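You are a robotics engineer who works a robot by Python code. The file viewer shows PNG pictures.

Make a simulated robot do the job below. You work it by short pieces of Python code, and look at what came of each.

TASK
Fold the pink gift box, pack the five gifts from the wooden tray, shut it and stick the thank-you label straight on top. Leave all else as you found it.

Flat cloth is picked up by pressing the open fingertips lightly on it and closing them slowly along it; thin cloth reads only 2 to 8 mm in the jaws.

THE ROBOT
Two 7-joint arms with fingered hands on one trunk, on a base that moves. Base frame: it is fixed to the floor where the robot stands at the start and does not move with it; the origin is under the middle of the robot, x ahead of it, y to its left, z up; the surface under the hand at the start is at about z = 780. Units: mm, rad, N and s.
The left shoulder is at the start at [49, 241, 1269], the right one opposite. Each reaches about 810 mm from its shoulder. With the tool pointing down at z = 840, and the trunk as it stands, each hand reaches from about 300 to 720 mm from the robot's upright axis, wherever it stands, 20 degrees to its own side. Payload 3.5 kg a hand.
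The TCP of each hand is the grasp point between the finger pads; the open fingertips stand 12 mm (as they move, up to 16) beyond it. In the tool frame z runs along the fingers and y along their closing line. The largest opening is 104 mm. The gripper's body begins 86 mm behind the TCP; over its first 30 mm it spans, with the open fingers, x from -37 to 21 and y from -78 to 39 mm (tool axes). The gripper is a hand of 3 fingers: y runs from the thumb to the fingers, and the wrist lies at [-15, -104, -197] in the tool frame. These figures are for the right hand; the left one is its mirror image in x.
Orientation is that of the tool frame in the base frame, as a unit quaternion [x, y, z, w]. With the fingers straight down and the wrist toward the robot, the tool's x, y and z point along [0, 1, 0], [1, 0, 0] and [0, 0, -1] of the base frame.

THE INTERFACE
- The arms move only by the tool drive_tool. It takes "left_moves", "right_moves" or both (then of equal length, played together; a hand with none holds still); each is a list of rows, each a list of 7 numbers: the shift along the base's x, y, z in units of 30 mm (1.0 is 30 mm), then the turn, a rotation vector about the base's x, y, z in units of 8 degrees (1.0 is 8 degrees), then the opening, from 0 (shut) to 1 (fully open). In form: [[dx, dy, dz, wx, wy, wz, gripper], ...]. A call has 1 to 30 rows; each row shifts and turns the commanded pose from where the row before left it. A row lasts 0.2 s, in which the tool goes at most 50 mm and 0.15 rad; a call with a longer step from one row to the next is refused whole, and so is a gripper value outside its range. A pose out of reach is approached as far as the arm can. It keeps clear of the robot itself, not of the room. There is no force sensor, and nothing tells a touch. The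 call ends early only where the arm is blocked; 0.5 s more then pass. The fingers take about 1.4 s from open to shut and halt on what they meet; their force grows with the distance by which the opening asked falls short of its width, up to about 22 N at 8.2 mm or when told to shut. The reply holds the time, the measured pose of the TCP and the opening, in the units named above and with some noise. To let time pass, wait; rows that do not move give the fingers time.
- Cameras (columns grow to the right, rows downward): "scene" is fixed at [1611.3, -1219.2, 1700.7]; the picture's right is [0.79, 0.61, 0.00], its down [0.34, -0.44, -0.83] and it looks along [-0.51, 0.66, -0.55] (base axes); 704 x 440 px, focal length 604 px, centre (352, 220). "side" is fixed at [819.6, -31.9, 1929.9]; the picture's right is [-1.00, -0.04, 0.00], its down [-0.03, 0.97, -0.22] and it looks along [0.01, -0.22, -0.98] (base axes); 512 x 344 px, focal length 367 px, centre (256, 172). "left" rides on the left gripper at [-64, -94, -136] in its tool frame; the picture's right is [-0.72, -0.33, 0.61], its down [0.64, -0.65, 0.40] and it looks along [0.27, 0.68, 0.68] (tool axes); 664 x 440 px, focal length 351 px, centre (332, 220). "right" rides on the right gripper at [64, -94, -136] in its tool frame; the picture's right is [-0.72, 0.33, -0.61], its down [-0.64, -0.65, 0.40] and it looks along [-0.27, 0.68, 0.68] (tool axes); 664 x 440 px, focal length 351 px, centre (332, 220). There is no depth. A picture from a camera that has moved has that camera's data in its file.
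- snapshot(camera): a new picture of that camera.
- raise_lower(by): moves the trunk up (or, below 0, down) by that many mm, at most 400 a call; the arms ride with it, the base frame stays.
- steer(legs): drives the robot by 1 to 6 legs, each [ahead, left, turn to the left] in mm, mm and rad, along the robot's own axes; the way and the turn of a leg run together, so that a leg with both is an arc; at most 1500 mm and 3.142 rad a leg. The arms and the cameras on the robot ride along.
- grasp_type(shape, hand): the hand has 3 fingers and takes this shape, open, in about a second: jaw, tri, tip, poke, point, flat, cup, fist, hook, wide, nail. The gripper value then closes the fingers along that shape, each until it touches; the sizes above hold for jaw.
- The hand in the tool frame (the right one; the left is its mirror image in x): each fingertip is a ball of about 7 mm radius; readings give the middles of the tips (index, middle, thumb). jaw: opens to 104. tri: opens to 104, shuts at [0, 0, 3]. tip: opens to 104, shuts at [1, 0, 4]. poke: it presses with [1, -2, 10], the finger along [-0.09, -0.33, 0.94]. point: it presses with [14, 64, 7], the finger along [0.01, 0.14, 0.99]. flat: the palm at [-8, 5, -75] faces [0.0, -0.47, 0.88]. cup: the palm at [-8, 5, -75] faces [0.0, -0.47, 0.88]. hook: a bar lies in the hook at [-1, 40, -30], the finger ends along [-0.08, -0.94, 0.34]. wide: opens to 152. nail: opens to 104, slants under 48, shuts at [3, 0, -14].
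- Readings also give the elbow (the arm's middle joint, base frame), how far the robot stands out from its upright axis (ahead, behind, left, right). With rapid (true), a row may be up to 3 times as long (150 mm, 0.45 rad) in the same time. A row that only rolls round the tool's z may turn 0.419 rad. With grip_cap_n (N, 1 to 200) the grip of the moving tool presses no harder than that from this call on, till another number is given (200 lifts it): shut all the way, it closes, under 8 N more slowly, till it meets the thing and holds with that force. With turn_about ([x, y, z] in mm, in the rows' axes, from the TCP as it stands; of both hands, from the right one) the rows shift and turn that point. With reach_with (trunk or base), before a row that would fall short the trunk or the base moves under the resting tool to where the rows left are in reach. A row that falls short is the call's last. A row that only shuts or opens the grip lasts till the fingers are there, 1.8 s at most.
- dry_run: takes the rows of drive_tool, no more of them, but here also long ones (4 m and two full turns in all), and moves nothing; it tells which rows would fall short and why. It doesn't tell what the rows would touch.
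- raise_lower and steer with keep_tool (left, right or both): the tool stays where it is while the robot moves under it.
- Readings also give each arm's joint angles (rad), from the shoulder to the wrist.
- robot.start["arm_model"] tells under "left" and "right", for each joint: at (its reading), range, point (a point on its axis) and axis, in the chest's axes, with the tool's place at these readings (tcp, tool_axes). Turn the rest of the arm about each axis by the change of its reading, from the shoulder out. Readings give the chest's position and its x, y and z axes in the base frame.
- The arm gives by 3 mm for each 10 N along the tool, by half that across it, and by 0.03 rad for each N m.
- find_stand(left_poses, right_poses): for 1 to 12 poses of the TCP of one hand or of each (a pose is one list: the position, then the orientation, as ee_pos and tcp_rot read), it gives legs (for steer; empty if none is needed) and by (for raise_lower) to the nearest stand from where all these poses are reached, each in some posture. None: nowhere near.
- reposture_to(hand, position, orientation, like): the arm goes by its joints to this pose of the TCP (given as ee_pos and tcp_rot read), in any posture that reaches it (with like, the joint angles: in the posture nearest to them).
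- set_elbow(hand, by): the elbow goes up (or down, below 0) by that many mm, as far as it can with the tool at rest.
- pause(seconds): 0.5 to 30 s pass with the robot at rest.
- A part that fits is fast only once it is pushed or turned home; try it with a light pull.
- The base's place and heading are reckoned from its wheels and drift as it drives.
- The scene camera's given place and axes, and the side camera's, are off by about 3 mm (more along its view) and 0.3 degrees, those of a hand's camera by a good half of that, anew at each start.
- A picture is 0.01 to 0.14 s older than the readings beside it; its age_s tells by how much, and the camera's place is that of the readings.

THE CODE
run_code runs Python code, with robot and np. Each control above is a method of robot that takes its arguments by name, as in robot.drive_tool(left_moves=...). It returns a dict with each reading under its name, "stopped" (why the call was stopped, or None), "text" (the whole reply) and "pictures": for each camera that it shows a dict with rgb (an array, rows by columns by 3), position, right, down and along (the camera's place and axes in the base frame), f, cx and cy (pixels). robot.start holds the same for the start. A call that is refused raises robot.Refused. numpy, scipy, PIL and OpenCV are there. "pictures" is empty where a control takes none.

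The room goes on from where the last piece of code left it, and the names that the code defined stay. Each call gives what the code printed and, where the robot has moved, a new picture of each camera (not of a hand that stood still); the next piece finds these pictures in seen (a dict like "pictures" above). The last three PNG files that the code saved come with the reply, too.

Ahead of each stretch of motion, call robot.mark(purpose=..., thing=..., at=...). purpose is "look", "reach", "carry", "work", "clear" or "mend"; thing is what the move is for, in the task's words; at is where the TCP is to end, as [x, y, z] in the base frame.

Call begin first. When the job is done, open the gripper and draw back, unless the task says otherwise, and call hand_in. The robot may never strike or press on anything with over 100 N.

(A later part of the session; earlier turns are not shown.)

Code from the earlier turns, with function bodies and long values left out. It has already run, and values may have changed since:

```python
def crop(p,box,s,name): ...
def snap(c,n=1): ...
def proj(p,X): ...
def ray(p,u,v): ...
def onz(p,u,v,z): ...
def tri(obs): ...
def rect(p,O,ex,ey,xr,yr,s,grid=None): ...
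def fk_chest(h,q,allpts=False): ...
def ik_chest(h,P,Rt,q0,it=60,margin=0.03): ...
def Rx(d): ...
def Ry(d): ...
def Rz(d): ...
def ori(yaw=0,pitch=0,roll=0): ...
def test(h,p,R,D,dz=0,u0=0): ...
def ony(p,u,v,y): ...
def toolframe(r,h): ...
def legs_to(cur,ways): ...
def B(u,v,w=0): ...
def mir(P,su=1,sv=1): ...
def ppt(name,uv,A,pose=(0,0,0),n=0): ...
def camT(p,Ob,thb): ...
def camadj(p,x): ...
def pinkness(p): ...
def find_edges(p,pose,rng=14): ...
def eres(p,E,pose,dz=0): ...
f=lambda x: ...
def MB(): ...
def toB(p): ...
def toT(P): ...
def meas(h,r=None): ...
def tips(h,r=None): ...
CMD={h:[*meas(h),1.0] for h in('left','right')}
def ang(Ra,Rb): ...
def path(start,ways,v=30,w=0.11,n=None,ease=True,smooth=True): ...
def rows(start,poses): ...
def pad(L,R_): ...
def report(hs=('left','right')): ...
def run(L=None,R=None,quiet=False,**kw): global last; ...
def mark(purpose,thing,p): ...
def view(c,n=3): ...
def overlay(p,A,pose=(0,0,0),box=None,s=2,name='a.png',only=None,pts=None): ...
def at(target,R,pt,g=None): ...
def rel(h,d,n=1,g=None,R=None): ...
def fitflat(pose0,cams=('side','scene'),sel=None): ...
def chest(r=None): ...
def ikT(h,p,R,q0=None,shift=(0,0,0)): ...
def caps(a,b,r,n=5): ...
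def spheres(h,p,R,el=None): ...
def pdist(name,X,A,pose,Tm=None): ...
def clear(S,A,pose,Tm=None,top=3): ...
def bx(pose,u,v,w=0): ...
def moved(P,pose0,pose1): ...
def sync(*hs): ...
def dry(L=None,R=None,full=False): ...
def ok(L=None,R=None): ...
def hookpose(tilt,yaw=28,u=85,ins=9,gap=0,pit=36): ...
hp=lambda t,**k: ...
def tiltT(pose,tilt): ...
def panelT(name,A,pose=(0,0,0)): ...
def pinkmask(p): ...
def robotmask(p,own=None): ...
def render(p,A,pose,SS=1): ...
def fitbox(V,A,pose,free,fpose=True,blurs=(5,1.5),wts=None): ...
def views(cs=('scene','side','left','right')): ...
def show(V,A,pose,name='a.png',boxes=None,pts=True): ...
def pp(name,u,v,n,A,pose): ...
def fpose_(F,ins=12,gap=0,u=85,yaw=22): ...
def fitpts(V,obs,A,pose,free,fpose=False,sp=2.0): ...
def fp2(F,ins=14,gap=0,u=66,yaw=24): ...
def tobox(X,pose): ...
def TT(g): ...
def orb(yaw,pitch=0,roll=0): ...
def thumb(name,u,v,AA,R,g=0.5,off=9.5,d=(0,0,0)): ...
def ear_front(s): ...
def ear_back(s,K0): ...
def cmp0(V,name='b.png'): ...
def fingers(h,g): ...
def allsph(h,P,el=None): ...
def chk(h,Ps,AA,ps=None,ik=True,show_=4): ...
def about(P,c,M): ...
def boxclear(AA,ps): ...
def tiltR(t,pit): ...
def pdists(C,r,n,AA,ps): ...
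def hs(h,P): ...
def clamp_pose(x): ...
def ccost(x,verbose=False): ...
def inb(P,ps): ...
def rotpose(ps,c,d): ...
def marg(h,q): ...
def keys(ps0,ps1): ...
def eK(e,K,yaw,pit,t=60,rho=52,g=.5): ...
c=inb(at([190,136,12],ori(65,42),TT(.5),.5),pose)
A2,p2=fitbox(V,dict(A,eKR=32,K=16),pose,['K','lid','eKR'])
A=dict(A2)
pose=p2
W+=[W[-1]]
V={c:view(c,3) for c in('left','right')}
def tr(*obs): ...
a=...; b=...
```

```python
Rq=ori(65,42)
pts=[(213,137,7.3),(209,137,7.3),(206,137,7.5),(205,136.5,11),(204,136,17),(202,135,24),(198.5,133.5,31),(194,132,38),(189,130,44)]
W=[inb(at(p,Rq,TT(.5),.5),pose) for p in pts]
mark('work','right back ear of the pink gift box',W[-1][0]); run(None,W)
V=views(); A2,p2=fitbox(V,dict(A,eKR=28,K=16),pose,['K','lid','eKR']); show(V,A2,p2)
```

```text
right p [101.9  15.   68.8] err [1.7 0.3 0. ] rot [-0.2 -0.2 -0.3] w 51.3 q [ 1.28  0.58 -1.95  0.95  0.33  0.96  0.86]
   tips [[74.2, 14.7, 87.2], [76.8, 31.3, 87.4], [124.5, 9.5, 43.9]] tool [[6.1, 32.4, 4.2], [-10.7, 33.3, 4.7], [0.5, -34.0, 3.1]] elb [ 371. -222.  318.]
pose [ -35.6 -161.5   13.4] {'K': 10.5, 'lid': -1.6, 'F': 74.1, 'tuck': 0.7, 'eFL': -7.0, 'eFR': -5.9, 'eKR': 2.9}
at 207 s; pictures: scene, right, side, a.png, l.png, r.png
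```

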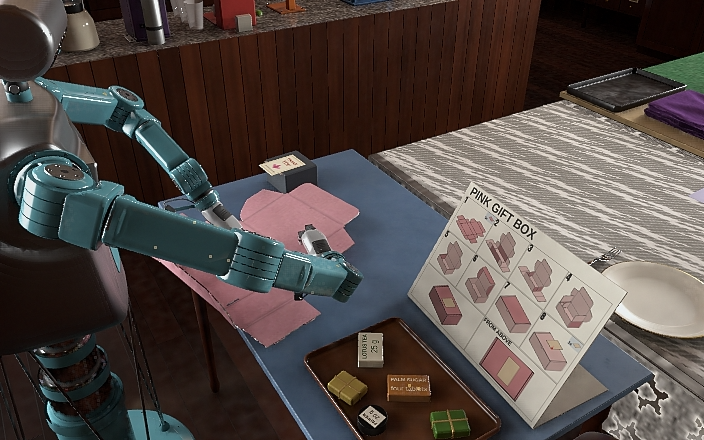

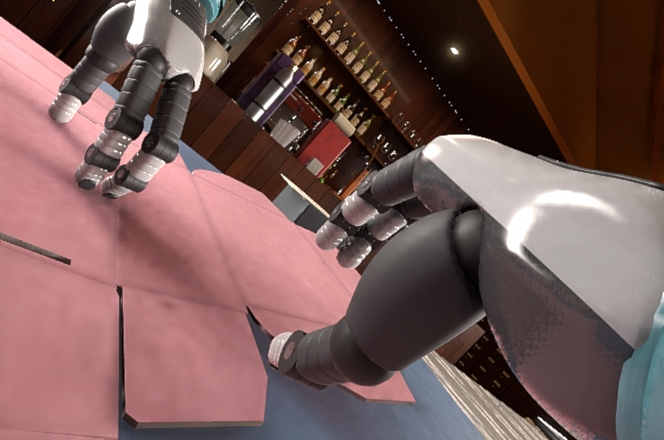

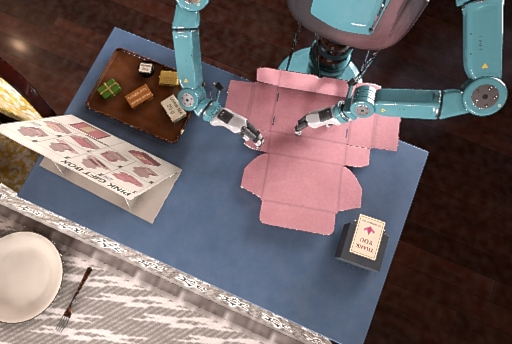

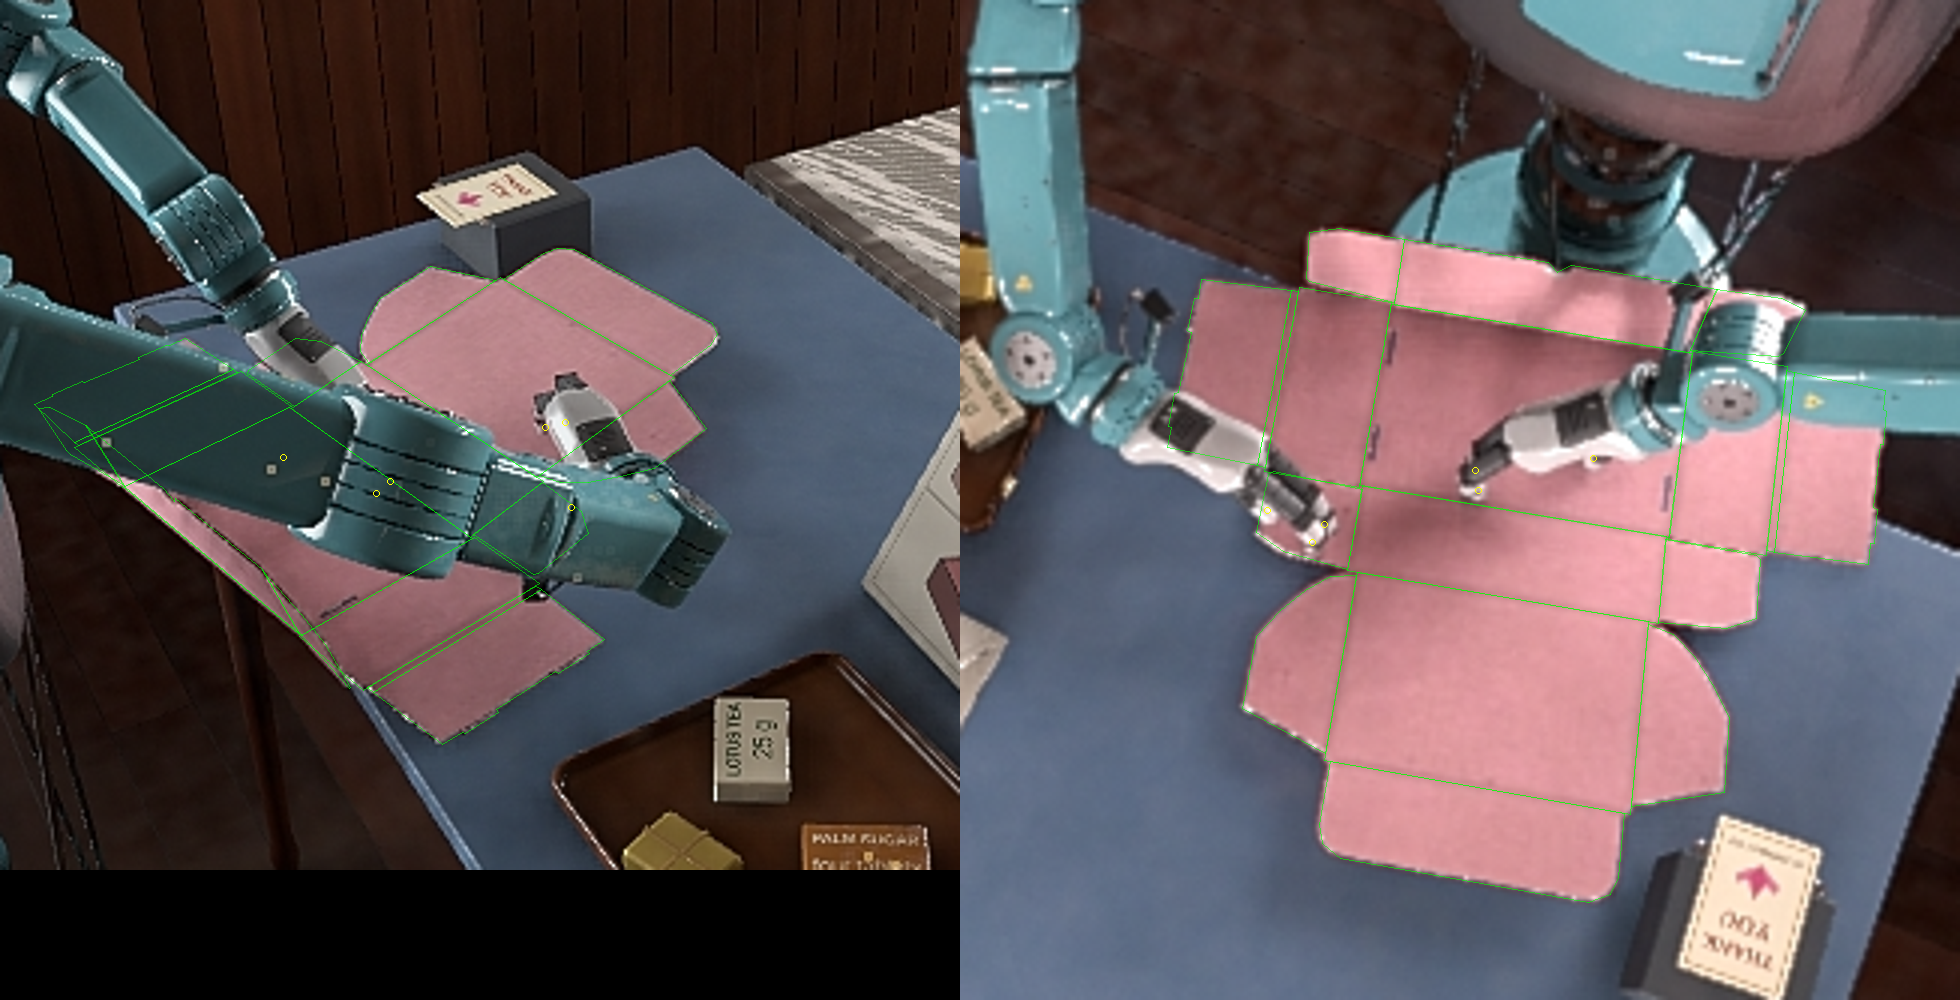

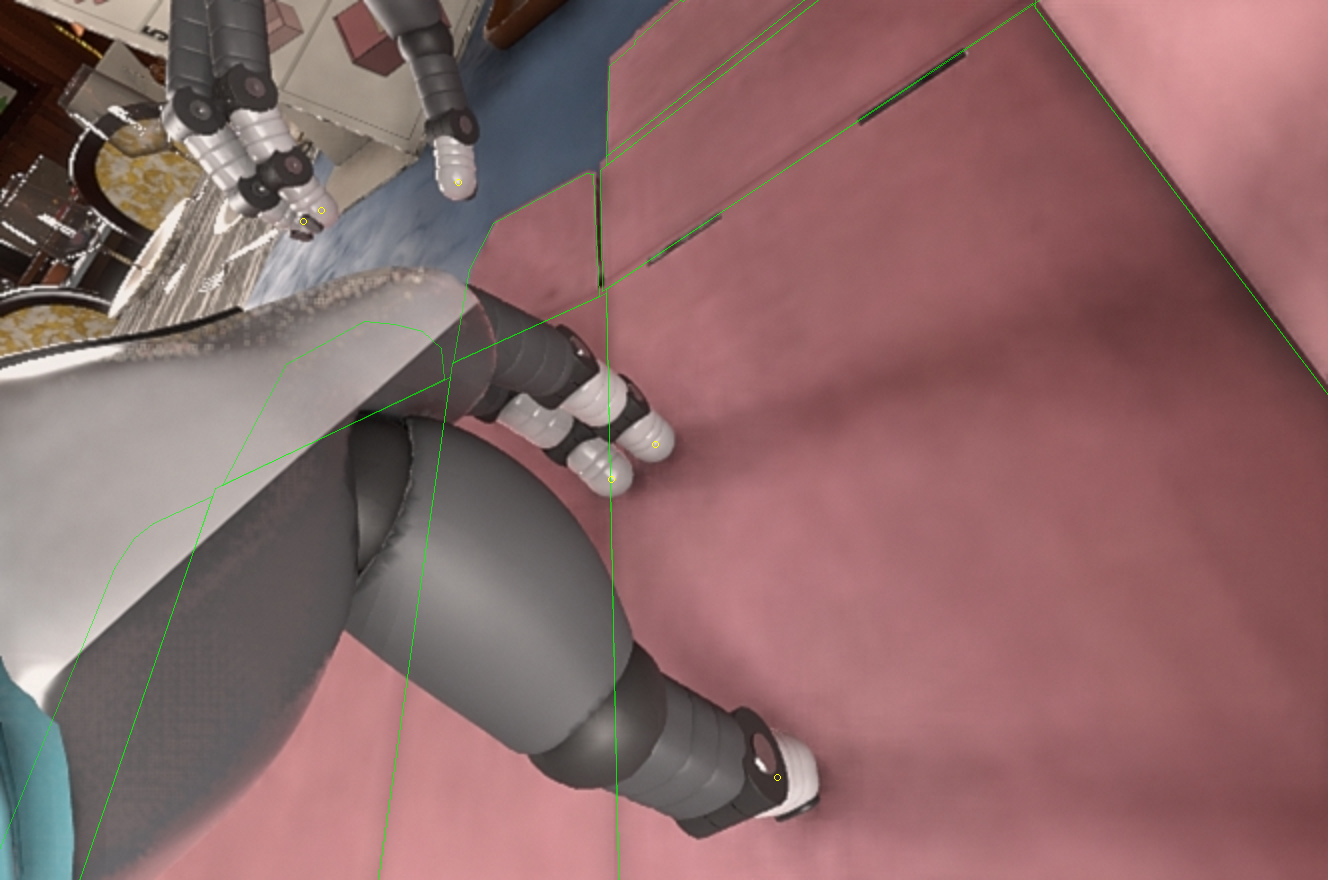

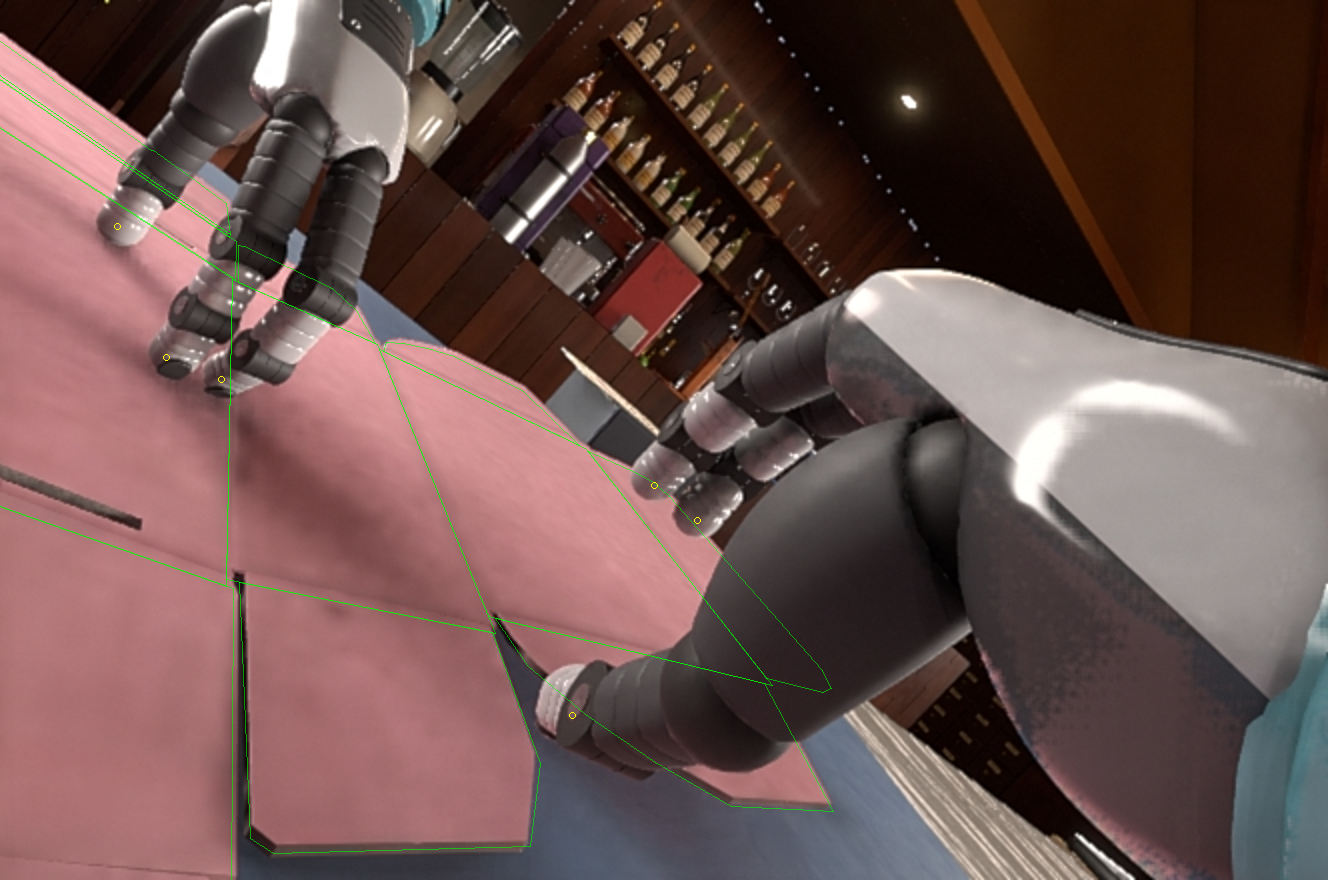

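```python
A=dict(A2); pose=p2; sync('left'); print([tobox(t,pose).round(1).tolist() for t in tips('left')])
pL,RL,gL=CMD['left']; d=Rz(pose[2])@np.array([-10,-16,0.])
L=[(pL+d*.3+[0,0,2],RL,gL),(pL+d*.8+[0,0,2],RL,gL),(pL+d+[0,0,0],RL,gL),(pL+d+[0,0,-4],RL,gL),(pL+d+[0,0,-8],RL,gL)]
a=inb(at([217,136,30],ori(65,42),TT(.5),.5),pose); b=inb(at([217,137,7.5],ori(65,42),TT(.5),.5),pose)
W=path(CMD['right'],[a,b],n=5); W+=[W[-1]]
mark('mend','pink gift box (pin its floor again)',L[-1][0]); run(L,W)
V=views(); A2,p2=fitbox(V,A,pose,['K','lid','eKR']); print(tobox(tips('right')[2],p2)); overlay(V['right'],A2,p2,(120,240,380,420),4,'r.png',pts=tips('right'))
```

```text
[[36.9, 55.2, 10.0], [32.0, 72.7, 10.3], [-57.0, 29.2, 11.4]]
left p [ -61.3 -137.3   13.7] err [1.3 0.6 7.6] rot [ 0.2 -0.1 -0.1] w 84.2 q [ 1.15  0.65 -1.74  1.92  0.61 -0.7   0.6 ]
   tips [[-17.2, -116.5, 9.8], [-26.5, -101.7, 10.5], [-103.2, -164.7, 9.6]] tool [[-6.5, 48.3, 4.6], [11.0, 48.5, 4.0], [-0.4, -50.1, 3.4]] elb [-410. -253.  303.]
right p [122.6  29.3  33.1] err [1.3 2.7 0.8] rot [-0.2 -0.1  0.1] w 50.5 q [ 1.15  0.37 -1.93  0.42  0.32  1.26  0.91]
   tips [[95.0, 28.8, 51.6], [97.4, 45.5, 51.8], [144.6, 25.0, 9.3]] tool [[6.1, 32.4, 4.2], [-10.7, 33.3, 4.7], [-0.2, -32.6, 2.8]] elb [ 314. -217.  279.]
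pose [ -35.4 -161.4   13.4] {'K': 10.9, 'lid': -1.9, 'F': 74.1, 'tuck': 0.7, 'eFL': -7.0, 'eFR': -5.9, 'eKR': 2.4}
[218.25 139.78   9.27]
at 209 s; pictures: scene, right, left, side, r.png
```

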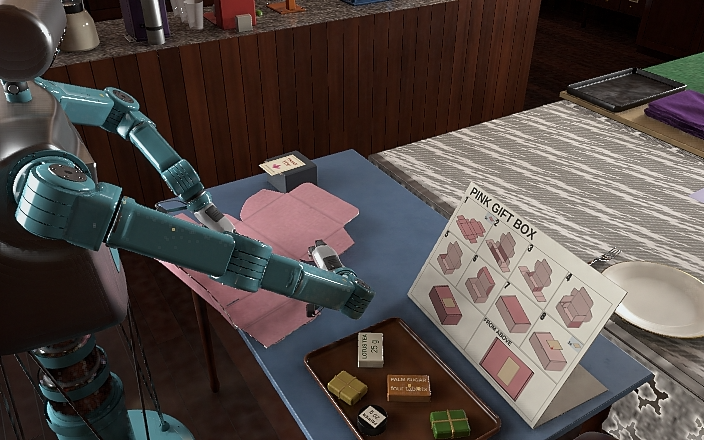

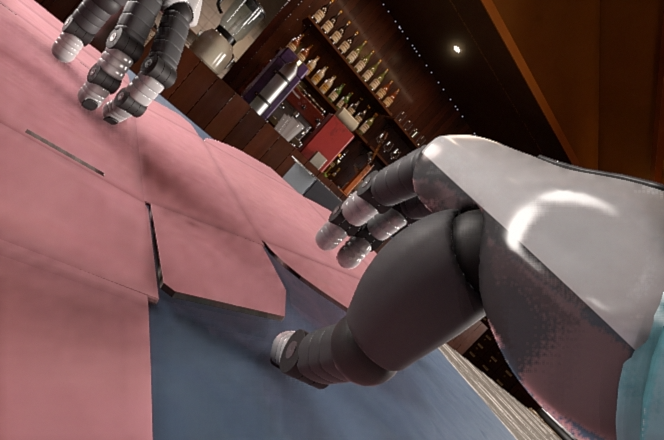

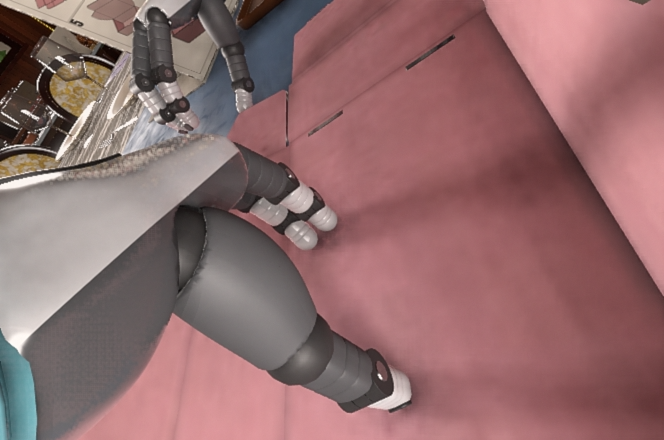

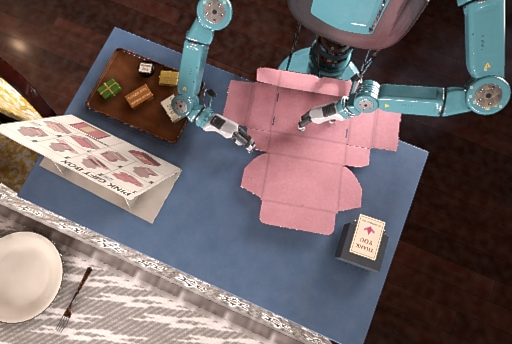

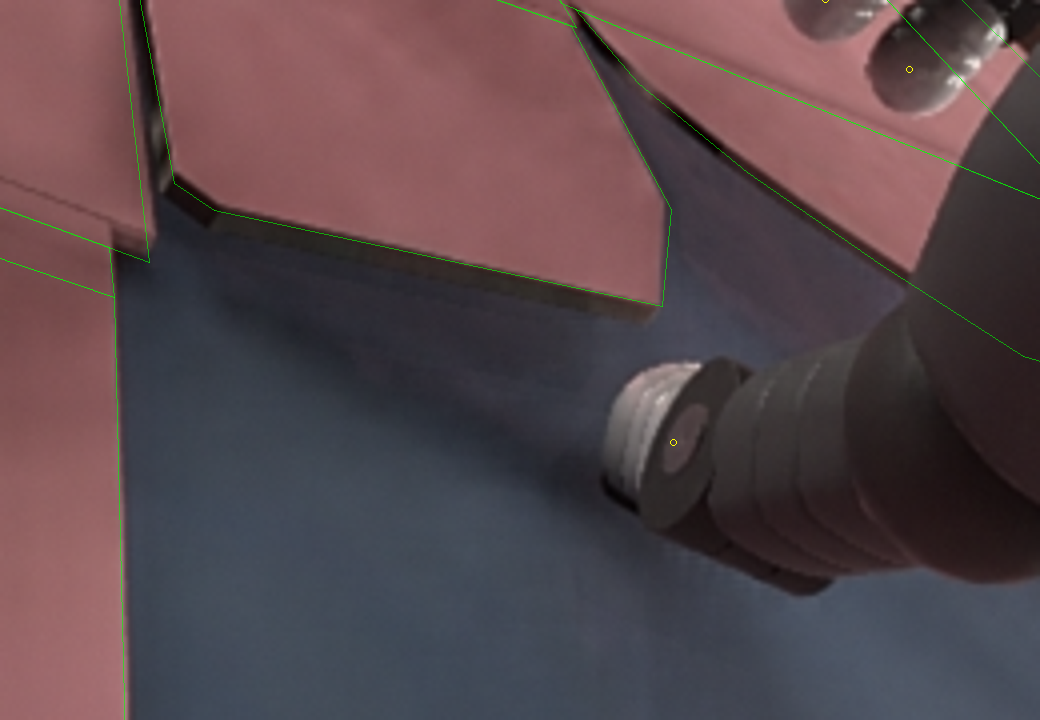

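```python
A=dict(A2); pose=p2
W=[inb(at(p,Rq,TT(.5),.5),pose) for p in[(213,135.5,7.5),(209,135,7.5),(205,135,7.5),(202,135,8.5)]]
mark('work','right back ear of the pink gift box',W[-1][0]); run(None,W)
V=views(); A2,p2=fitbox(V,A,pose,['K','lid','eKR']); print(tobox(tips('right')[2],p2)); overlay(V['right'],A2,p2,(120,240,380,420),4,'r.png',pts=tips('right'));overlay(V['left'],A2,p2,(190,30,330,170),6,'l.png',pts=tips('right'))
```

```text
right p [107.4  22.6  34.5] err [0.1 1.4 1.2] rot [-0.1 -0.3  0.3] w 51.2 q [ 1.17  0.43 -1.93  0.6   0.31  1.15  0.88]
   tips [[79.8, 21.9, 52.9], [82.1, 38.6, 53.1], [131.6, 17.2, 10.0]] tool [[6.1, 32.4, 4.2], [-10.7, 33.3, 4.7], [0.5, -34.8, 1.8]] elb [ 328. -220.  284.]
pose [ -35.4 -161.    13.4] {'K': 11.5, 'lid': -2.9, 'F': 74.1, 'tuck': 0.7, 'eFL': -7.0, 'eFR': -5.9, 'eKR': 7.4}
[203.85 134.6   10.01]
at 211 s; pictures: scene, right, side, r.png, l.png
```

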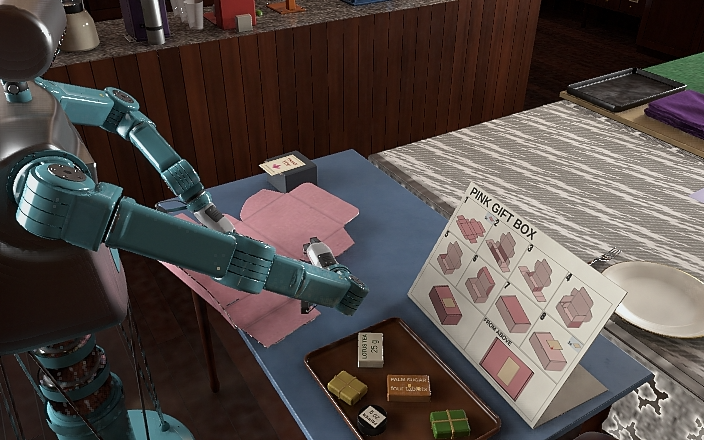

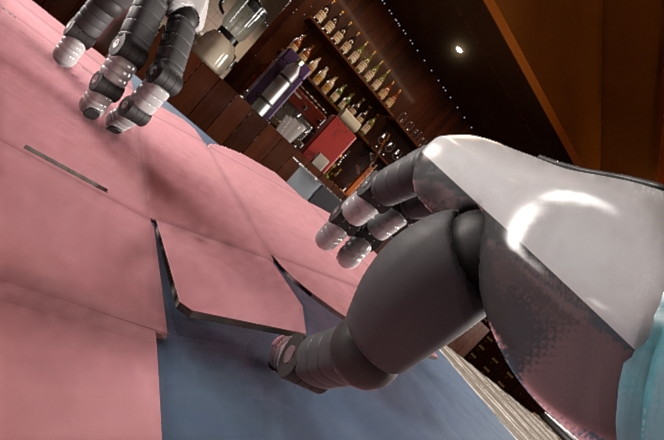

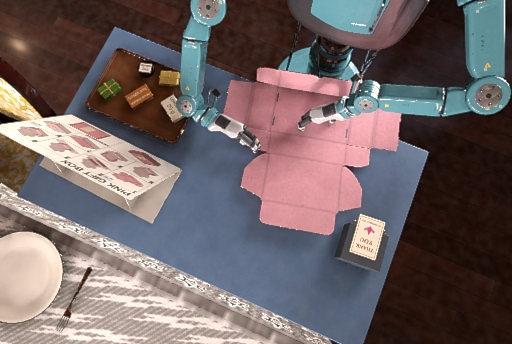

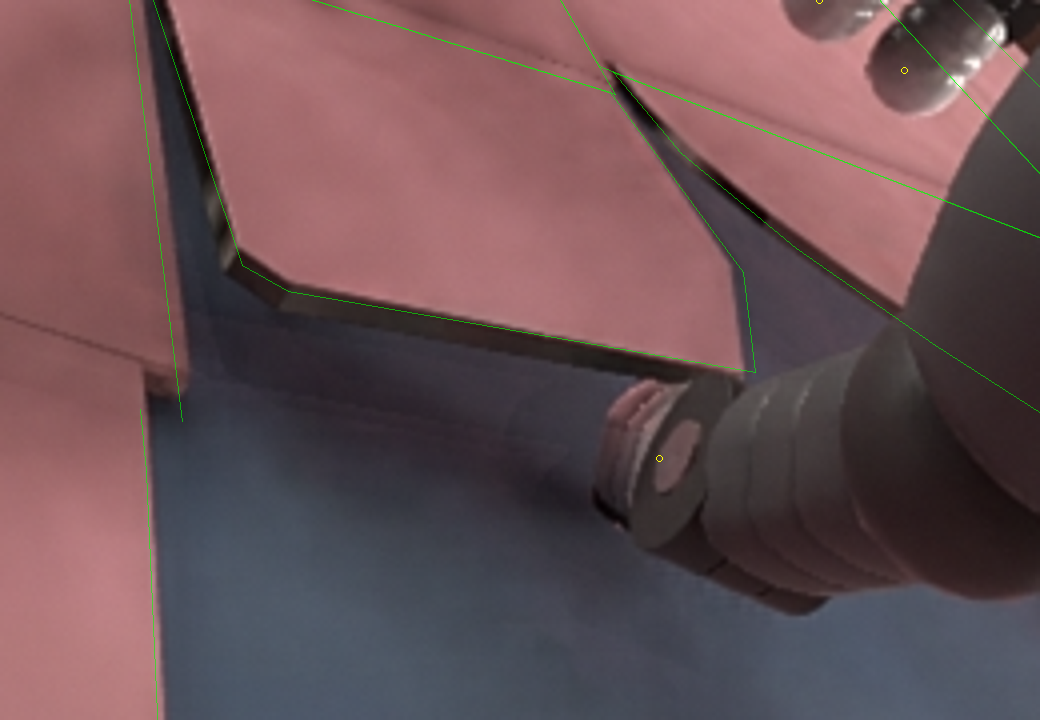

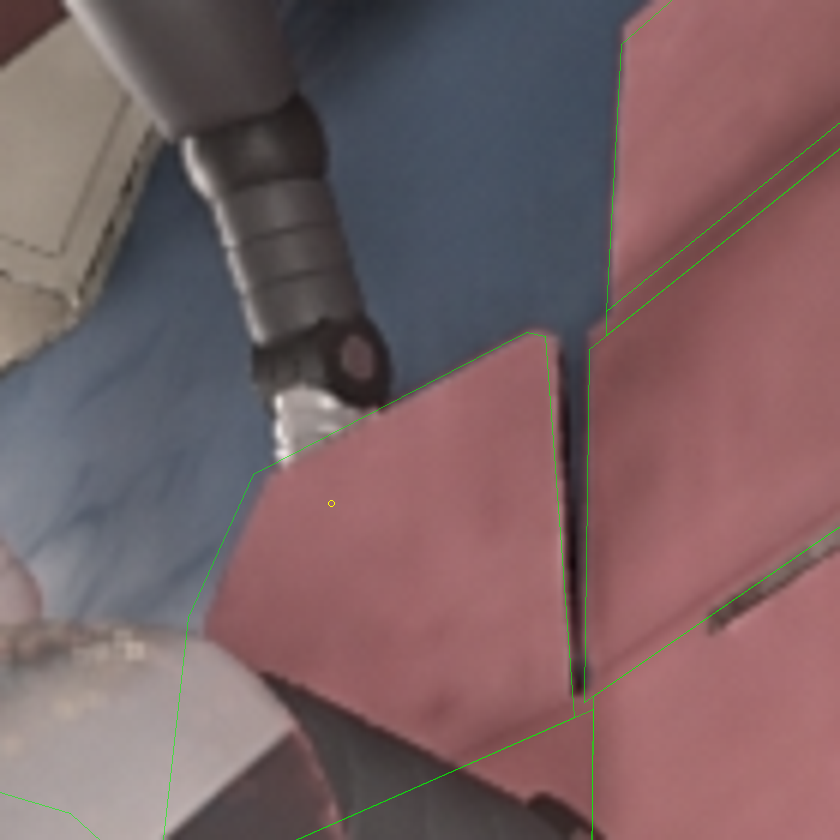

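```python
A=dict(A2); pose=p2
c=inb(at([196,133,11.5],Rq,TT(.5),.5),pose)
way=[c,eK(14,14,65,42,t=66,rho=51),eK(32,16,66,38,t=62,rho=50),eK(55,16,68,30,t=59,rho=50),eK(80,15,72,18,t=58,rho=50,g=.42),eK(100,14,76,6,t=57,rho=50,g=.2)]
Pp_=(pp('eKR',125.5+57,131.5,0,{'K':14,'eKR':104},pose),orb(77,2),0)
W=path(CMD['right'],way+[Pp_],v=13,w=.1); W+=[W[-1]]
for i in(5,8,len(W)-1): pass
chk('right',W,dict(A,eKR=104,K=14)); mark('work','right back ear of the pink gift box',Pp_[0])
if ok(None,W): run(None,W,grip_cap_n=200)
V=views(); A2,p2=fitbox(V,dict(A,eKR=104,K=14),pose,['K','lid','eKR']); show(V,A2,p2)
```

```text
chk right 13 ikerr 0 [('thumb', 'eKR', -4, '@11'), ('fing', 'eKR', -3, '@11'), ('thumb', 'table', 5, '@0'), ('fing', 'dR', 27, '@0')]
dry 13 every row is in reach
right p [ 47.  -21.7  66.6] err [ 0.8 -0.1 -0.2] rot [ 0.2 -0.3  0.3] w 16.2 q [ 1.77  0.3  -2.4   1.29 -0.19  0.53  1.58]
   tips [[38.6, -27.5, 66.0], [35.2, -11.2, 64.5], [51.5, -22.8, 68.6]] tool [[5.7, 8.5, 0.8], [-10.7, 11.6, 2.5], [1.1, -4.4, -2.1]] elb [ 296. -170.  442.]
pose [ -34.9 -161.    13.2] {'K': 9.6, 'lid': 2.5, 'F': 74.1, 'tuck': 0.7, 'eFL': -7.0, 'eFR': -5.9, 'eKR': 102.8}
at 214 s; pictures: scene, right, side, a.png, l.png, r.png
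```

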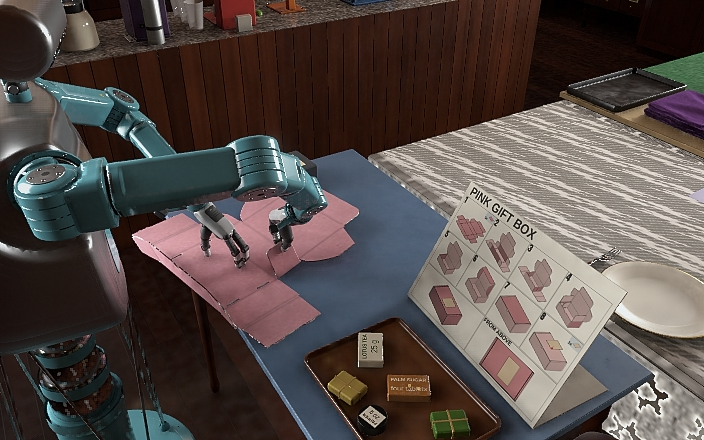

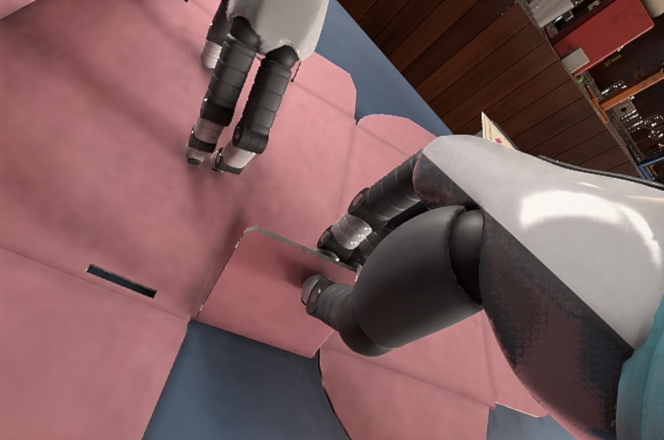

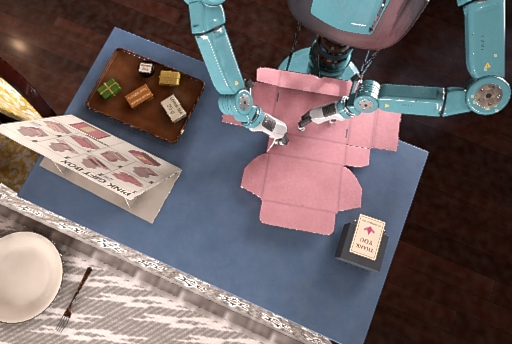

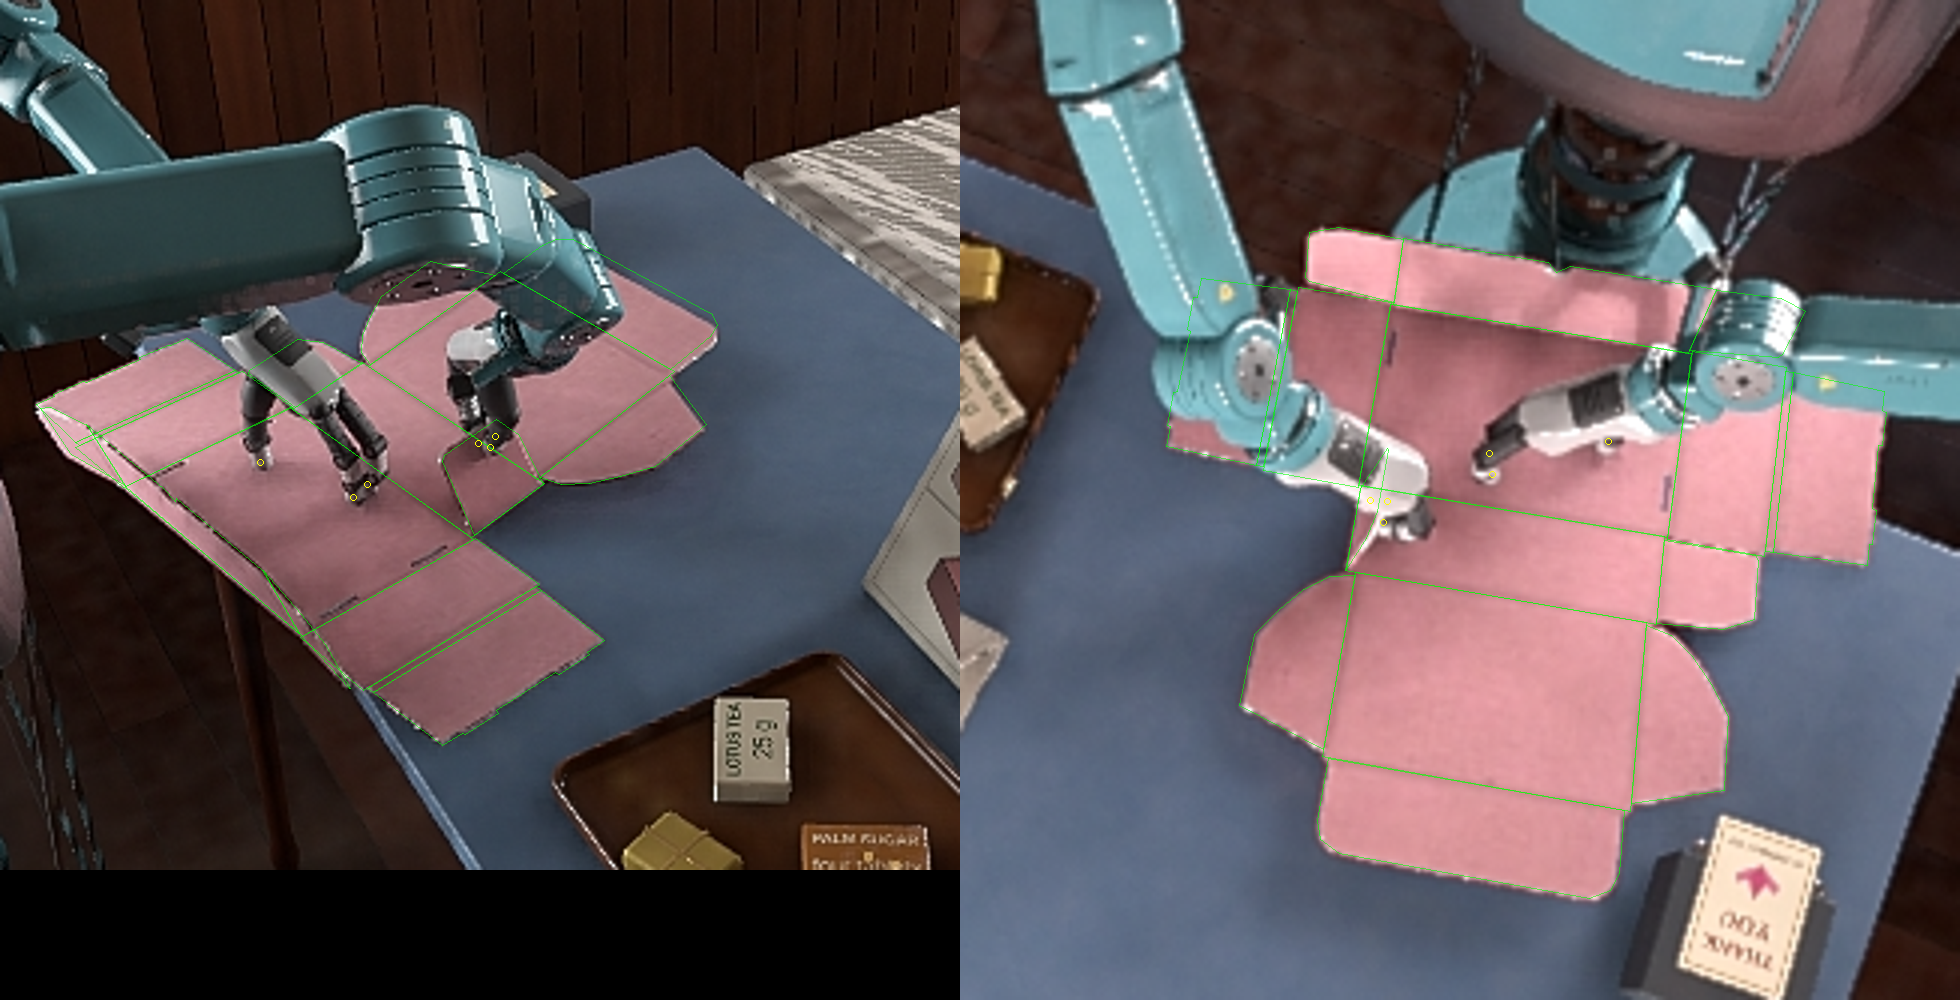

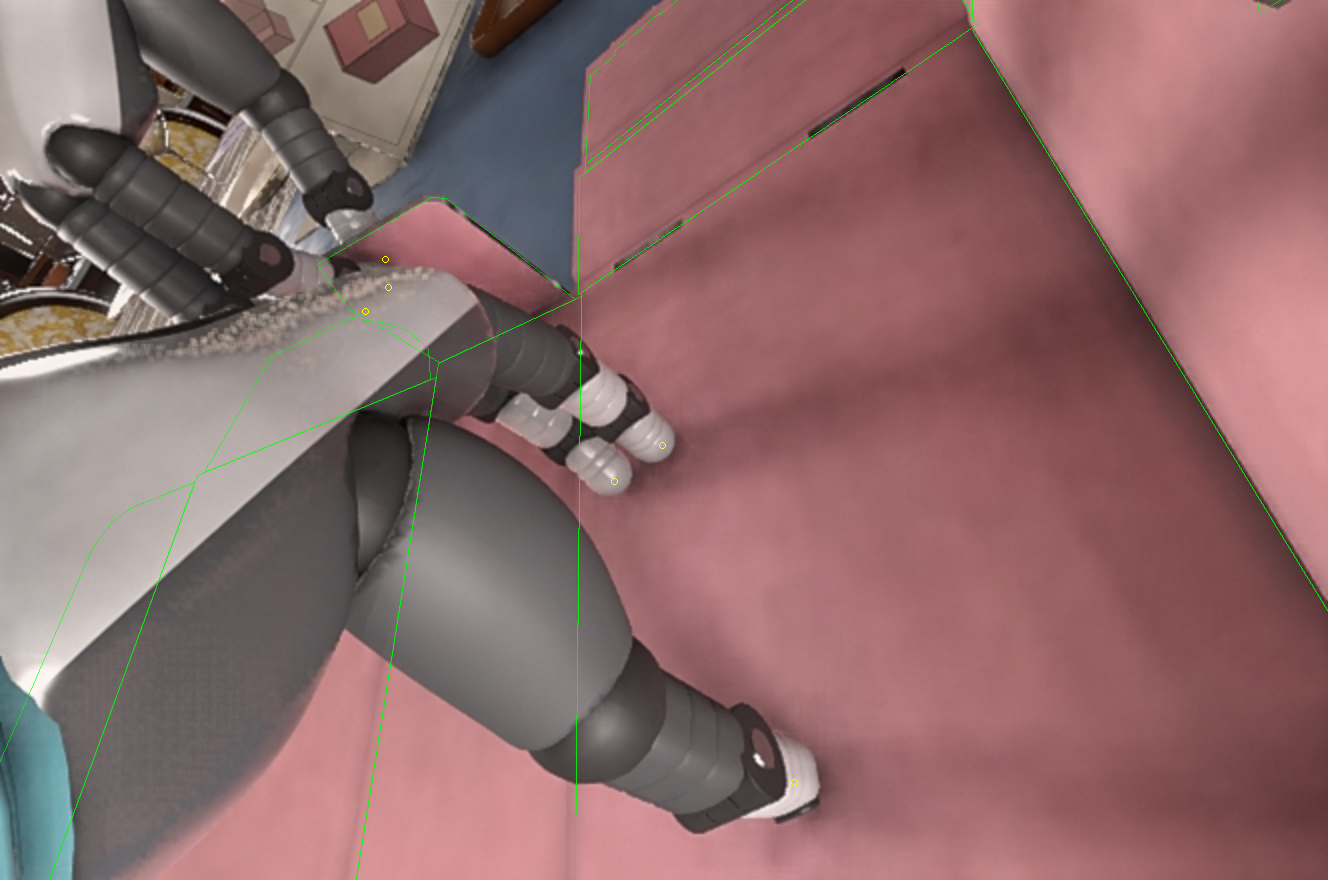

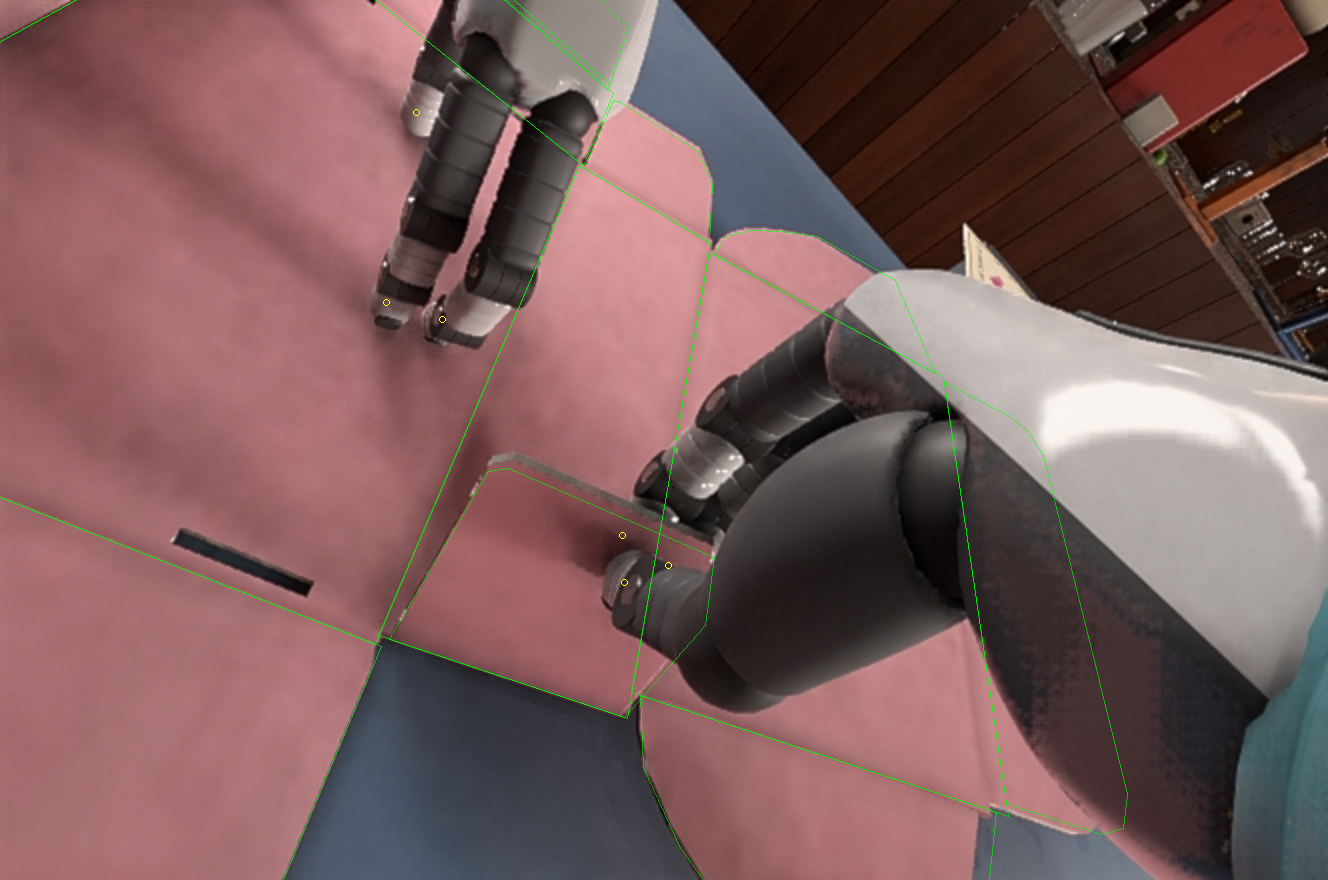

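```python
A=dict(A2,lid=-2,K=11.5); pose=p2
r_=robot.snapshot(camera='right'); print(r_['right_width'],r_['right_fingertips'])
def local(n,X,AA,ps=None):
    R,t=panelT(n,AA,pose if ps is None else ps); return (np.asarray(X)-t)@R
T3=tips('right',r_); print(local('eKR',T3,A).round(1))
def hh(PL,PR):
    k1,C1,r1=hs('left',PL);k2,C2,r2=hs('right',PR); D=np.linalg.norm(C1[:,None]-C2[None],axis=2)-r1[:,None]-r2[None]; i,j=np.unravel_index(D.argmin(),D.shape); return round(D.min()),k1[i],k2[j]
cpt=(T3[2]+(T3[0]+T3[1])/2)/2; lc=local('eKR',cpt,A); pm,Rm=meas('right'); tp=Rm.T@(cpt-pm); print(lc,tp)
off=CMD['right'][0]+CMD['right'][1]@tp-pp('eKR',lc[0],lc[1],0,A,pose); print(off)
def pinchK(K,e,yaw,roll,ps=None,dz=0):
    ps=pose if ps is None else ps
    return at(pp('eKR',lc[0],lc[1],0,{'K':K,'eKR':e},ps)+[0,0,dz],Rz(ps[2])@ori(yaw,0,roll),tp,0)
W=path(CMD['right'],[pinchK(K,104+2*K/90,77-2*K/90,-15*(K-11)/79) for K in(25,40,55,70,82,90)],v=11)
AL=dict(A,K=90,eKR=106); chk('right',[W[-1]],AL); chk('left',[(*meas('left'),.8)],AL); print([hh((*meas('left'),.8),P)[0] for P in W]); ok(None,W)
```

```text
Traceback (most recent call last):
  File "code66", line 2, in <module>
    r_=robot.snapshot(camera='right'); print(r_['right_width'],r_['right_fingertips'])
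                                             ~~^^^^^^^^^^^^^^^
KeyError: 'right_width'
at 214 s; pictures: none, as the robot has not moved
```

```python
def local(n,X,AA,ps=None):
    R,t=panelT(n,AA,pose if ps is None else ps); return (np.asarray(X)-t)@R
T3=tips('right'); print(local('eKR',T3,A).round(1))
def hh(PL,PR):
    k1,C1,r1=hs('left',PL);k2,C2,r2=hs('right',PR); D=np.linalg.norm(C1[:,None]-C2[None],axis=2)-r1[:,None]-r2[None]; i,j=np.unravel_index(D.argmin(),D.shape); return round(D.min()),k1[i],k2[j]
cpt=(T3[2]+(T3[0]+T3[1])/2)/2; lc=local('eKR',cpt,A); pm,Rm=meas('right'); tp=Rm.T@(cpt-pm); print(lc,tp)
off=CMD['right'][0]+CMD['right'][1]@tp-pp('eKR',lc[0],lc[1],0,A,pose); print(off)
def pinchK(K,e,yaw,roll,ps=None,dz=0):
    ps=pose if ps is None else ps
    return at(pp('eKR',lc[0],lc[1],0,{'K':K,'eKR':e},ps)+[0,0,dz],Rz(ps[2])@ori(yaw,0,roll),tp,0)
W=path(CMD['right'],[pinchK(K,104+2*K/90,77-2*K/90,-15*(K-11)/79) for K in(25,40,55,70,82,90)],v=11)
AL=dict(A,K=90,eKR=106); chk('right',[W[-1]],AL); chk('left',[(*meas('left'),.8)],AL); print([hh((*meas('left'),.8),P)[0] for P in W]); ok(None,W)
```

```text
[[186.7 125.5  10.3]
 [181.9 141.6  10.9]
 [185.8 127.6  -3.6]]
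[185.02 130.59   3.5 ] [-0.7   2.82 -0.22]
[-4.16 -0.53 -0.58]
 chk right 1 ikerr 0 [('fing', 'eKR', -4, '@0'), ('thumb', 'eKR', 1, '@0')]
 chk left 1 ikerr 0 [('thumb', 'base', -1, '@0'), ('fing', 'base', 1, '@0'), ('fing', 'K', 11, '@0'), ('palm', 'lid', 22, '@0'), ('wrist', 'lid', 27, '@0')]
[60, 56, 52, 48, 44, 40, 34, 29, 26, 24, 23]
dry 11 every row is in reach
at 214 s; pictures: scene, side
```

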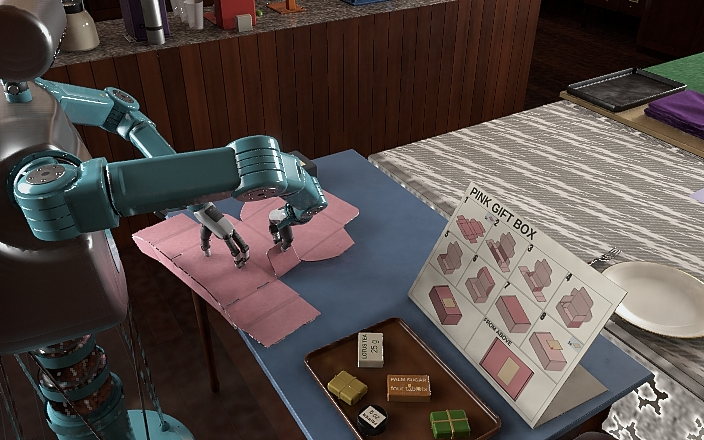

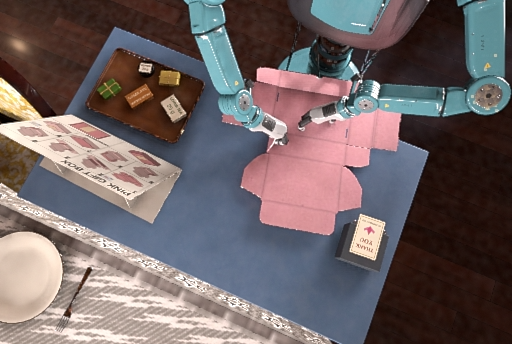

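```python
W=path(CMD['right'],[pinchK(K,106,77-2*K/90,-15*(K-11)/79) for K in(25,40,55,70,80,88)],v=10)
mark('work','back wall of the pink gift box',W[-1][0]); run(None,W)
V=views(); A2,p2=fitbox(V,dict(A,eKR=106,K=88),pose,['K','lid','tuck','eKR','eKL','F','eFL','dL','dR']); show(V,A2,p2,boxes={'scene':(100,60,420,380)}); print(local('eKR',tips('right'),A2,p2).round(1))
```

```text
right p [  67.1 -110.3   56. ] err [-1.1  1.1  4.3] rot [-0.1 -0.1  0.3] w 8.6 q [ 1.89  0.45 -2.54  1.96 -0.05 -0.19  1.26]
   tips [[59.0, -111.9, 52.8], [58.5, -99.1, 55.6], [71.2, -112.2, 56.2]] tool [[2.5, 8.1, 2.6], [-10.6, 8.9, 3.1], [1.7, -4.1, -0.6]] elb [ 342. -184.  465.]
pose [ -35.6 -162.6   12.5] {'K': 81.0, 'lid': -1.9, 'F': 74.3, 'tuck': 1.5, 'eFL': -10.3, 'eFR': -5.9, 'eKR': 94.7, 'eKL': 5.9, 'dL': 8.8, 'dR': 1.9}
[[187.1 124.5  17.2]
 [174.9 129.2  15.9]
 [189.6 127.3   5.1]]
at 217 s; pictures: scene, right, side, a.png, l.png, r.png
```

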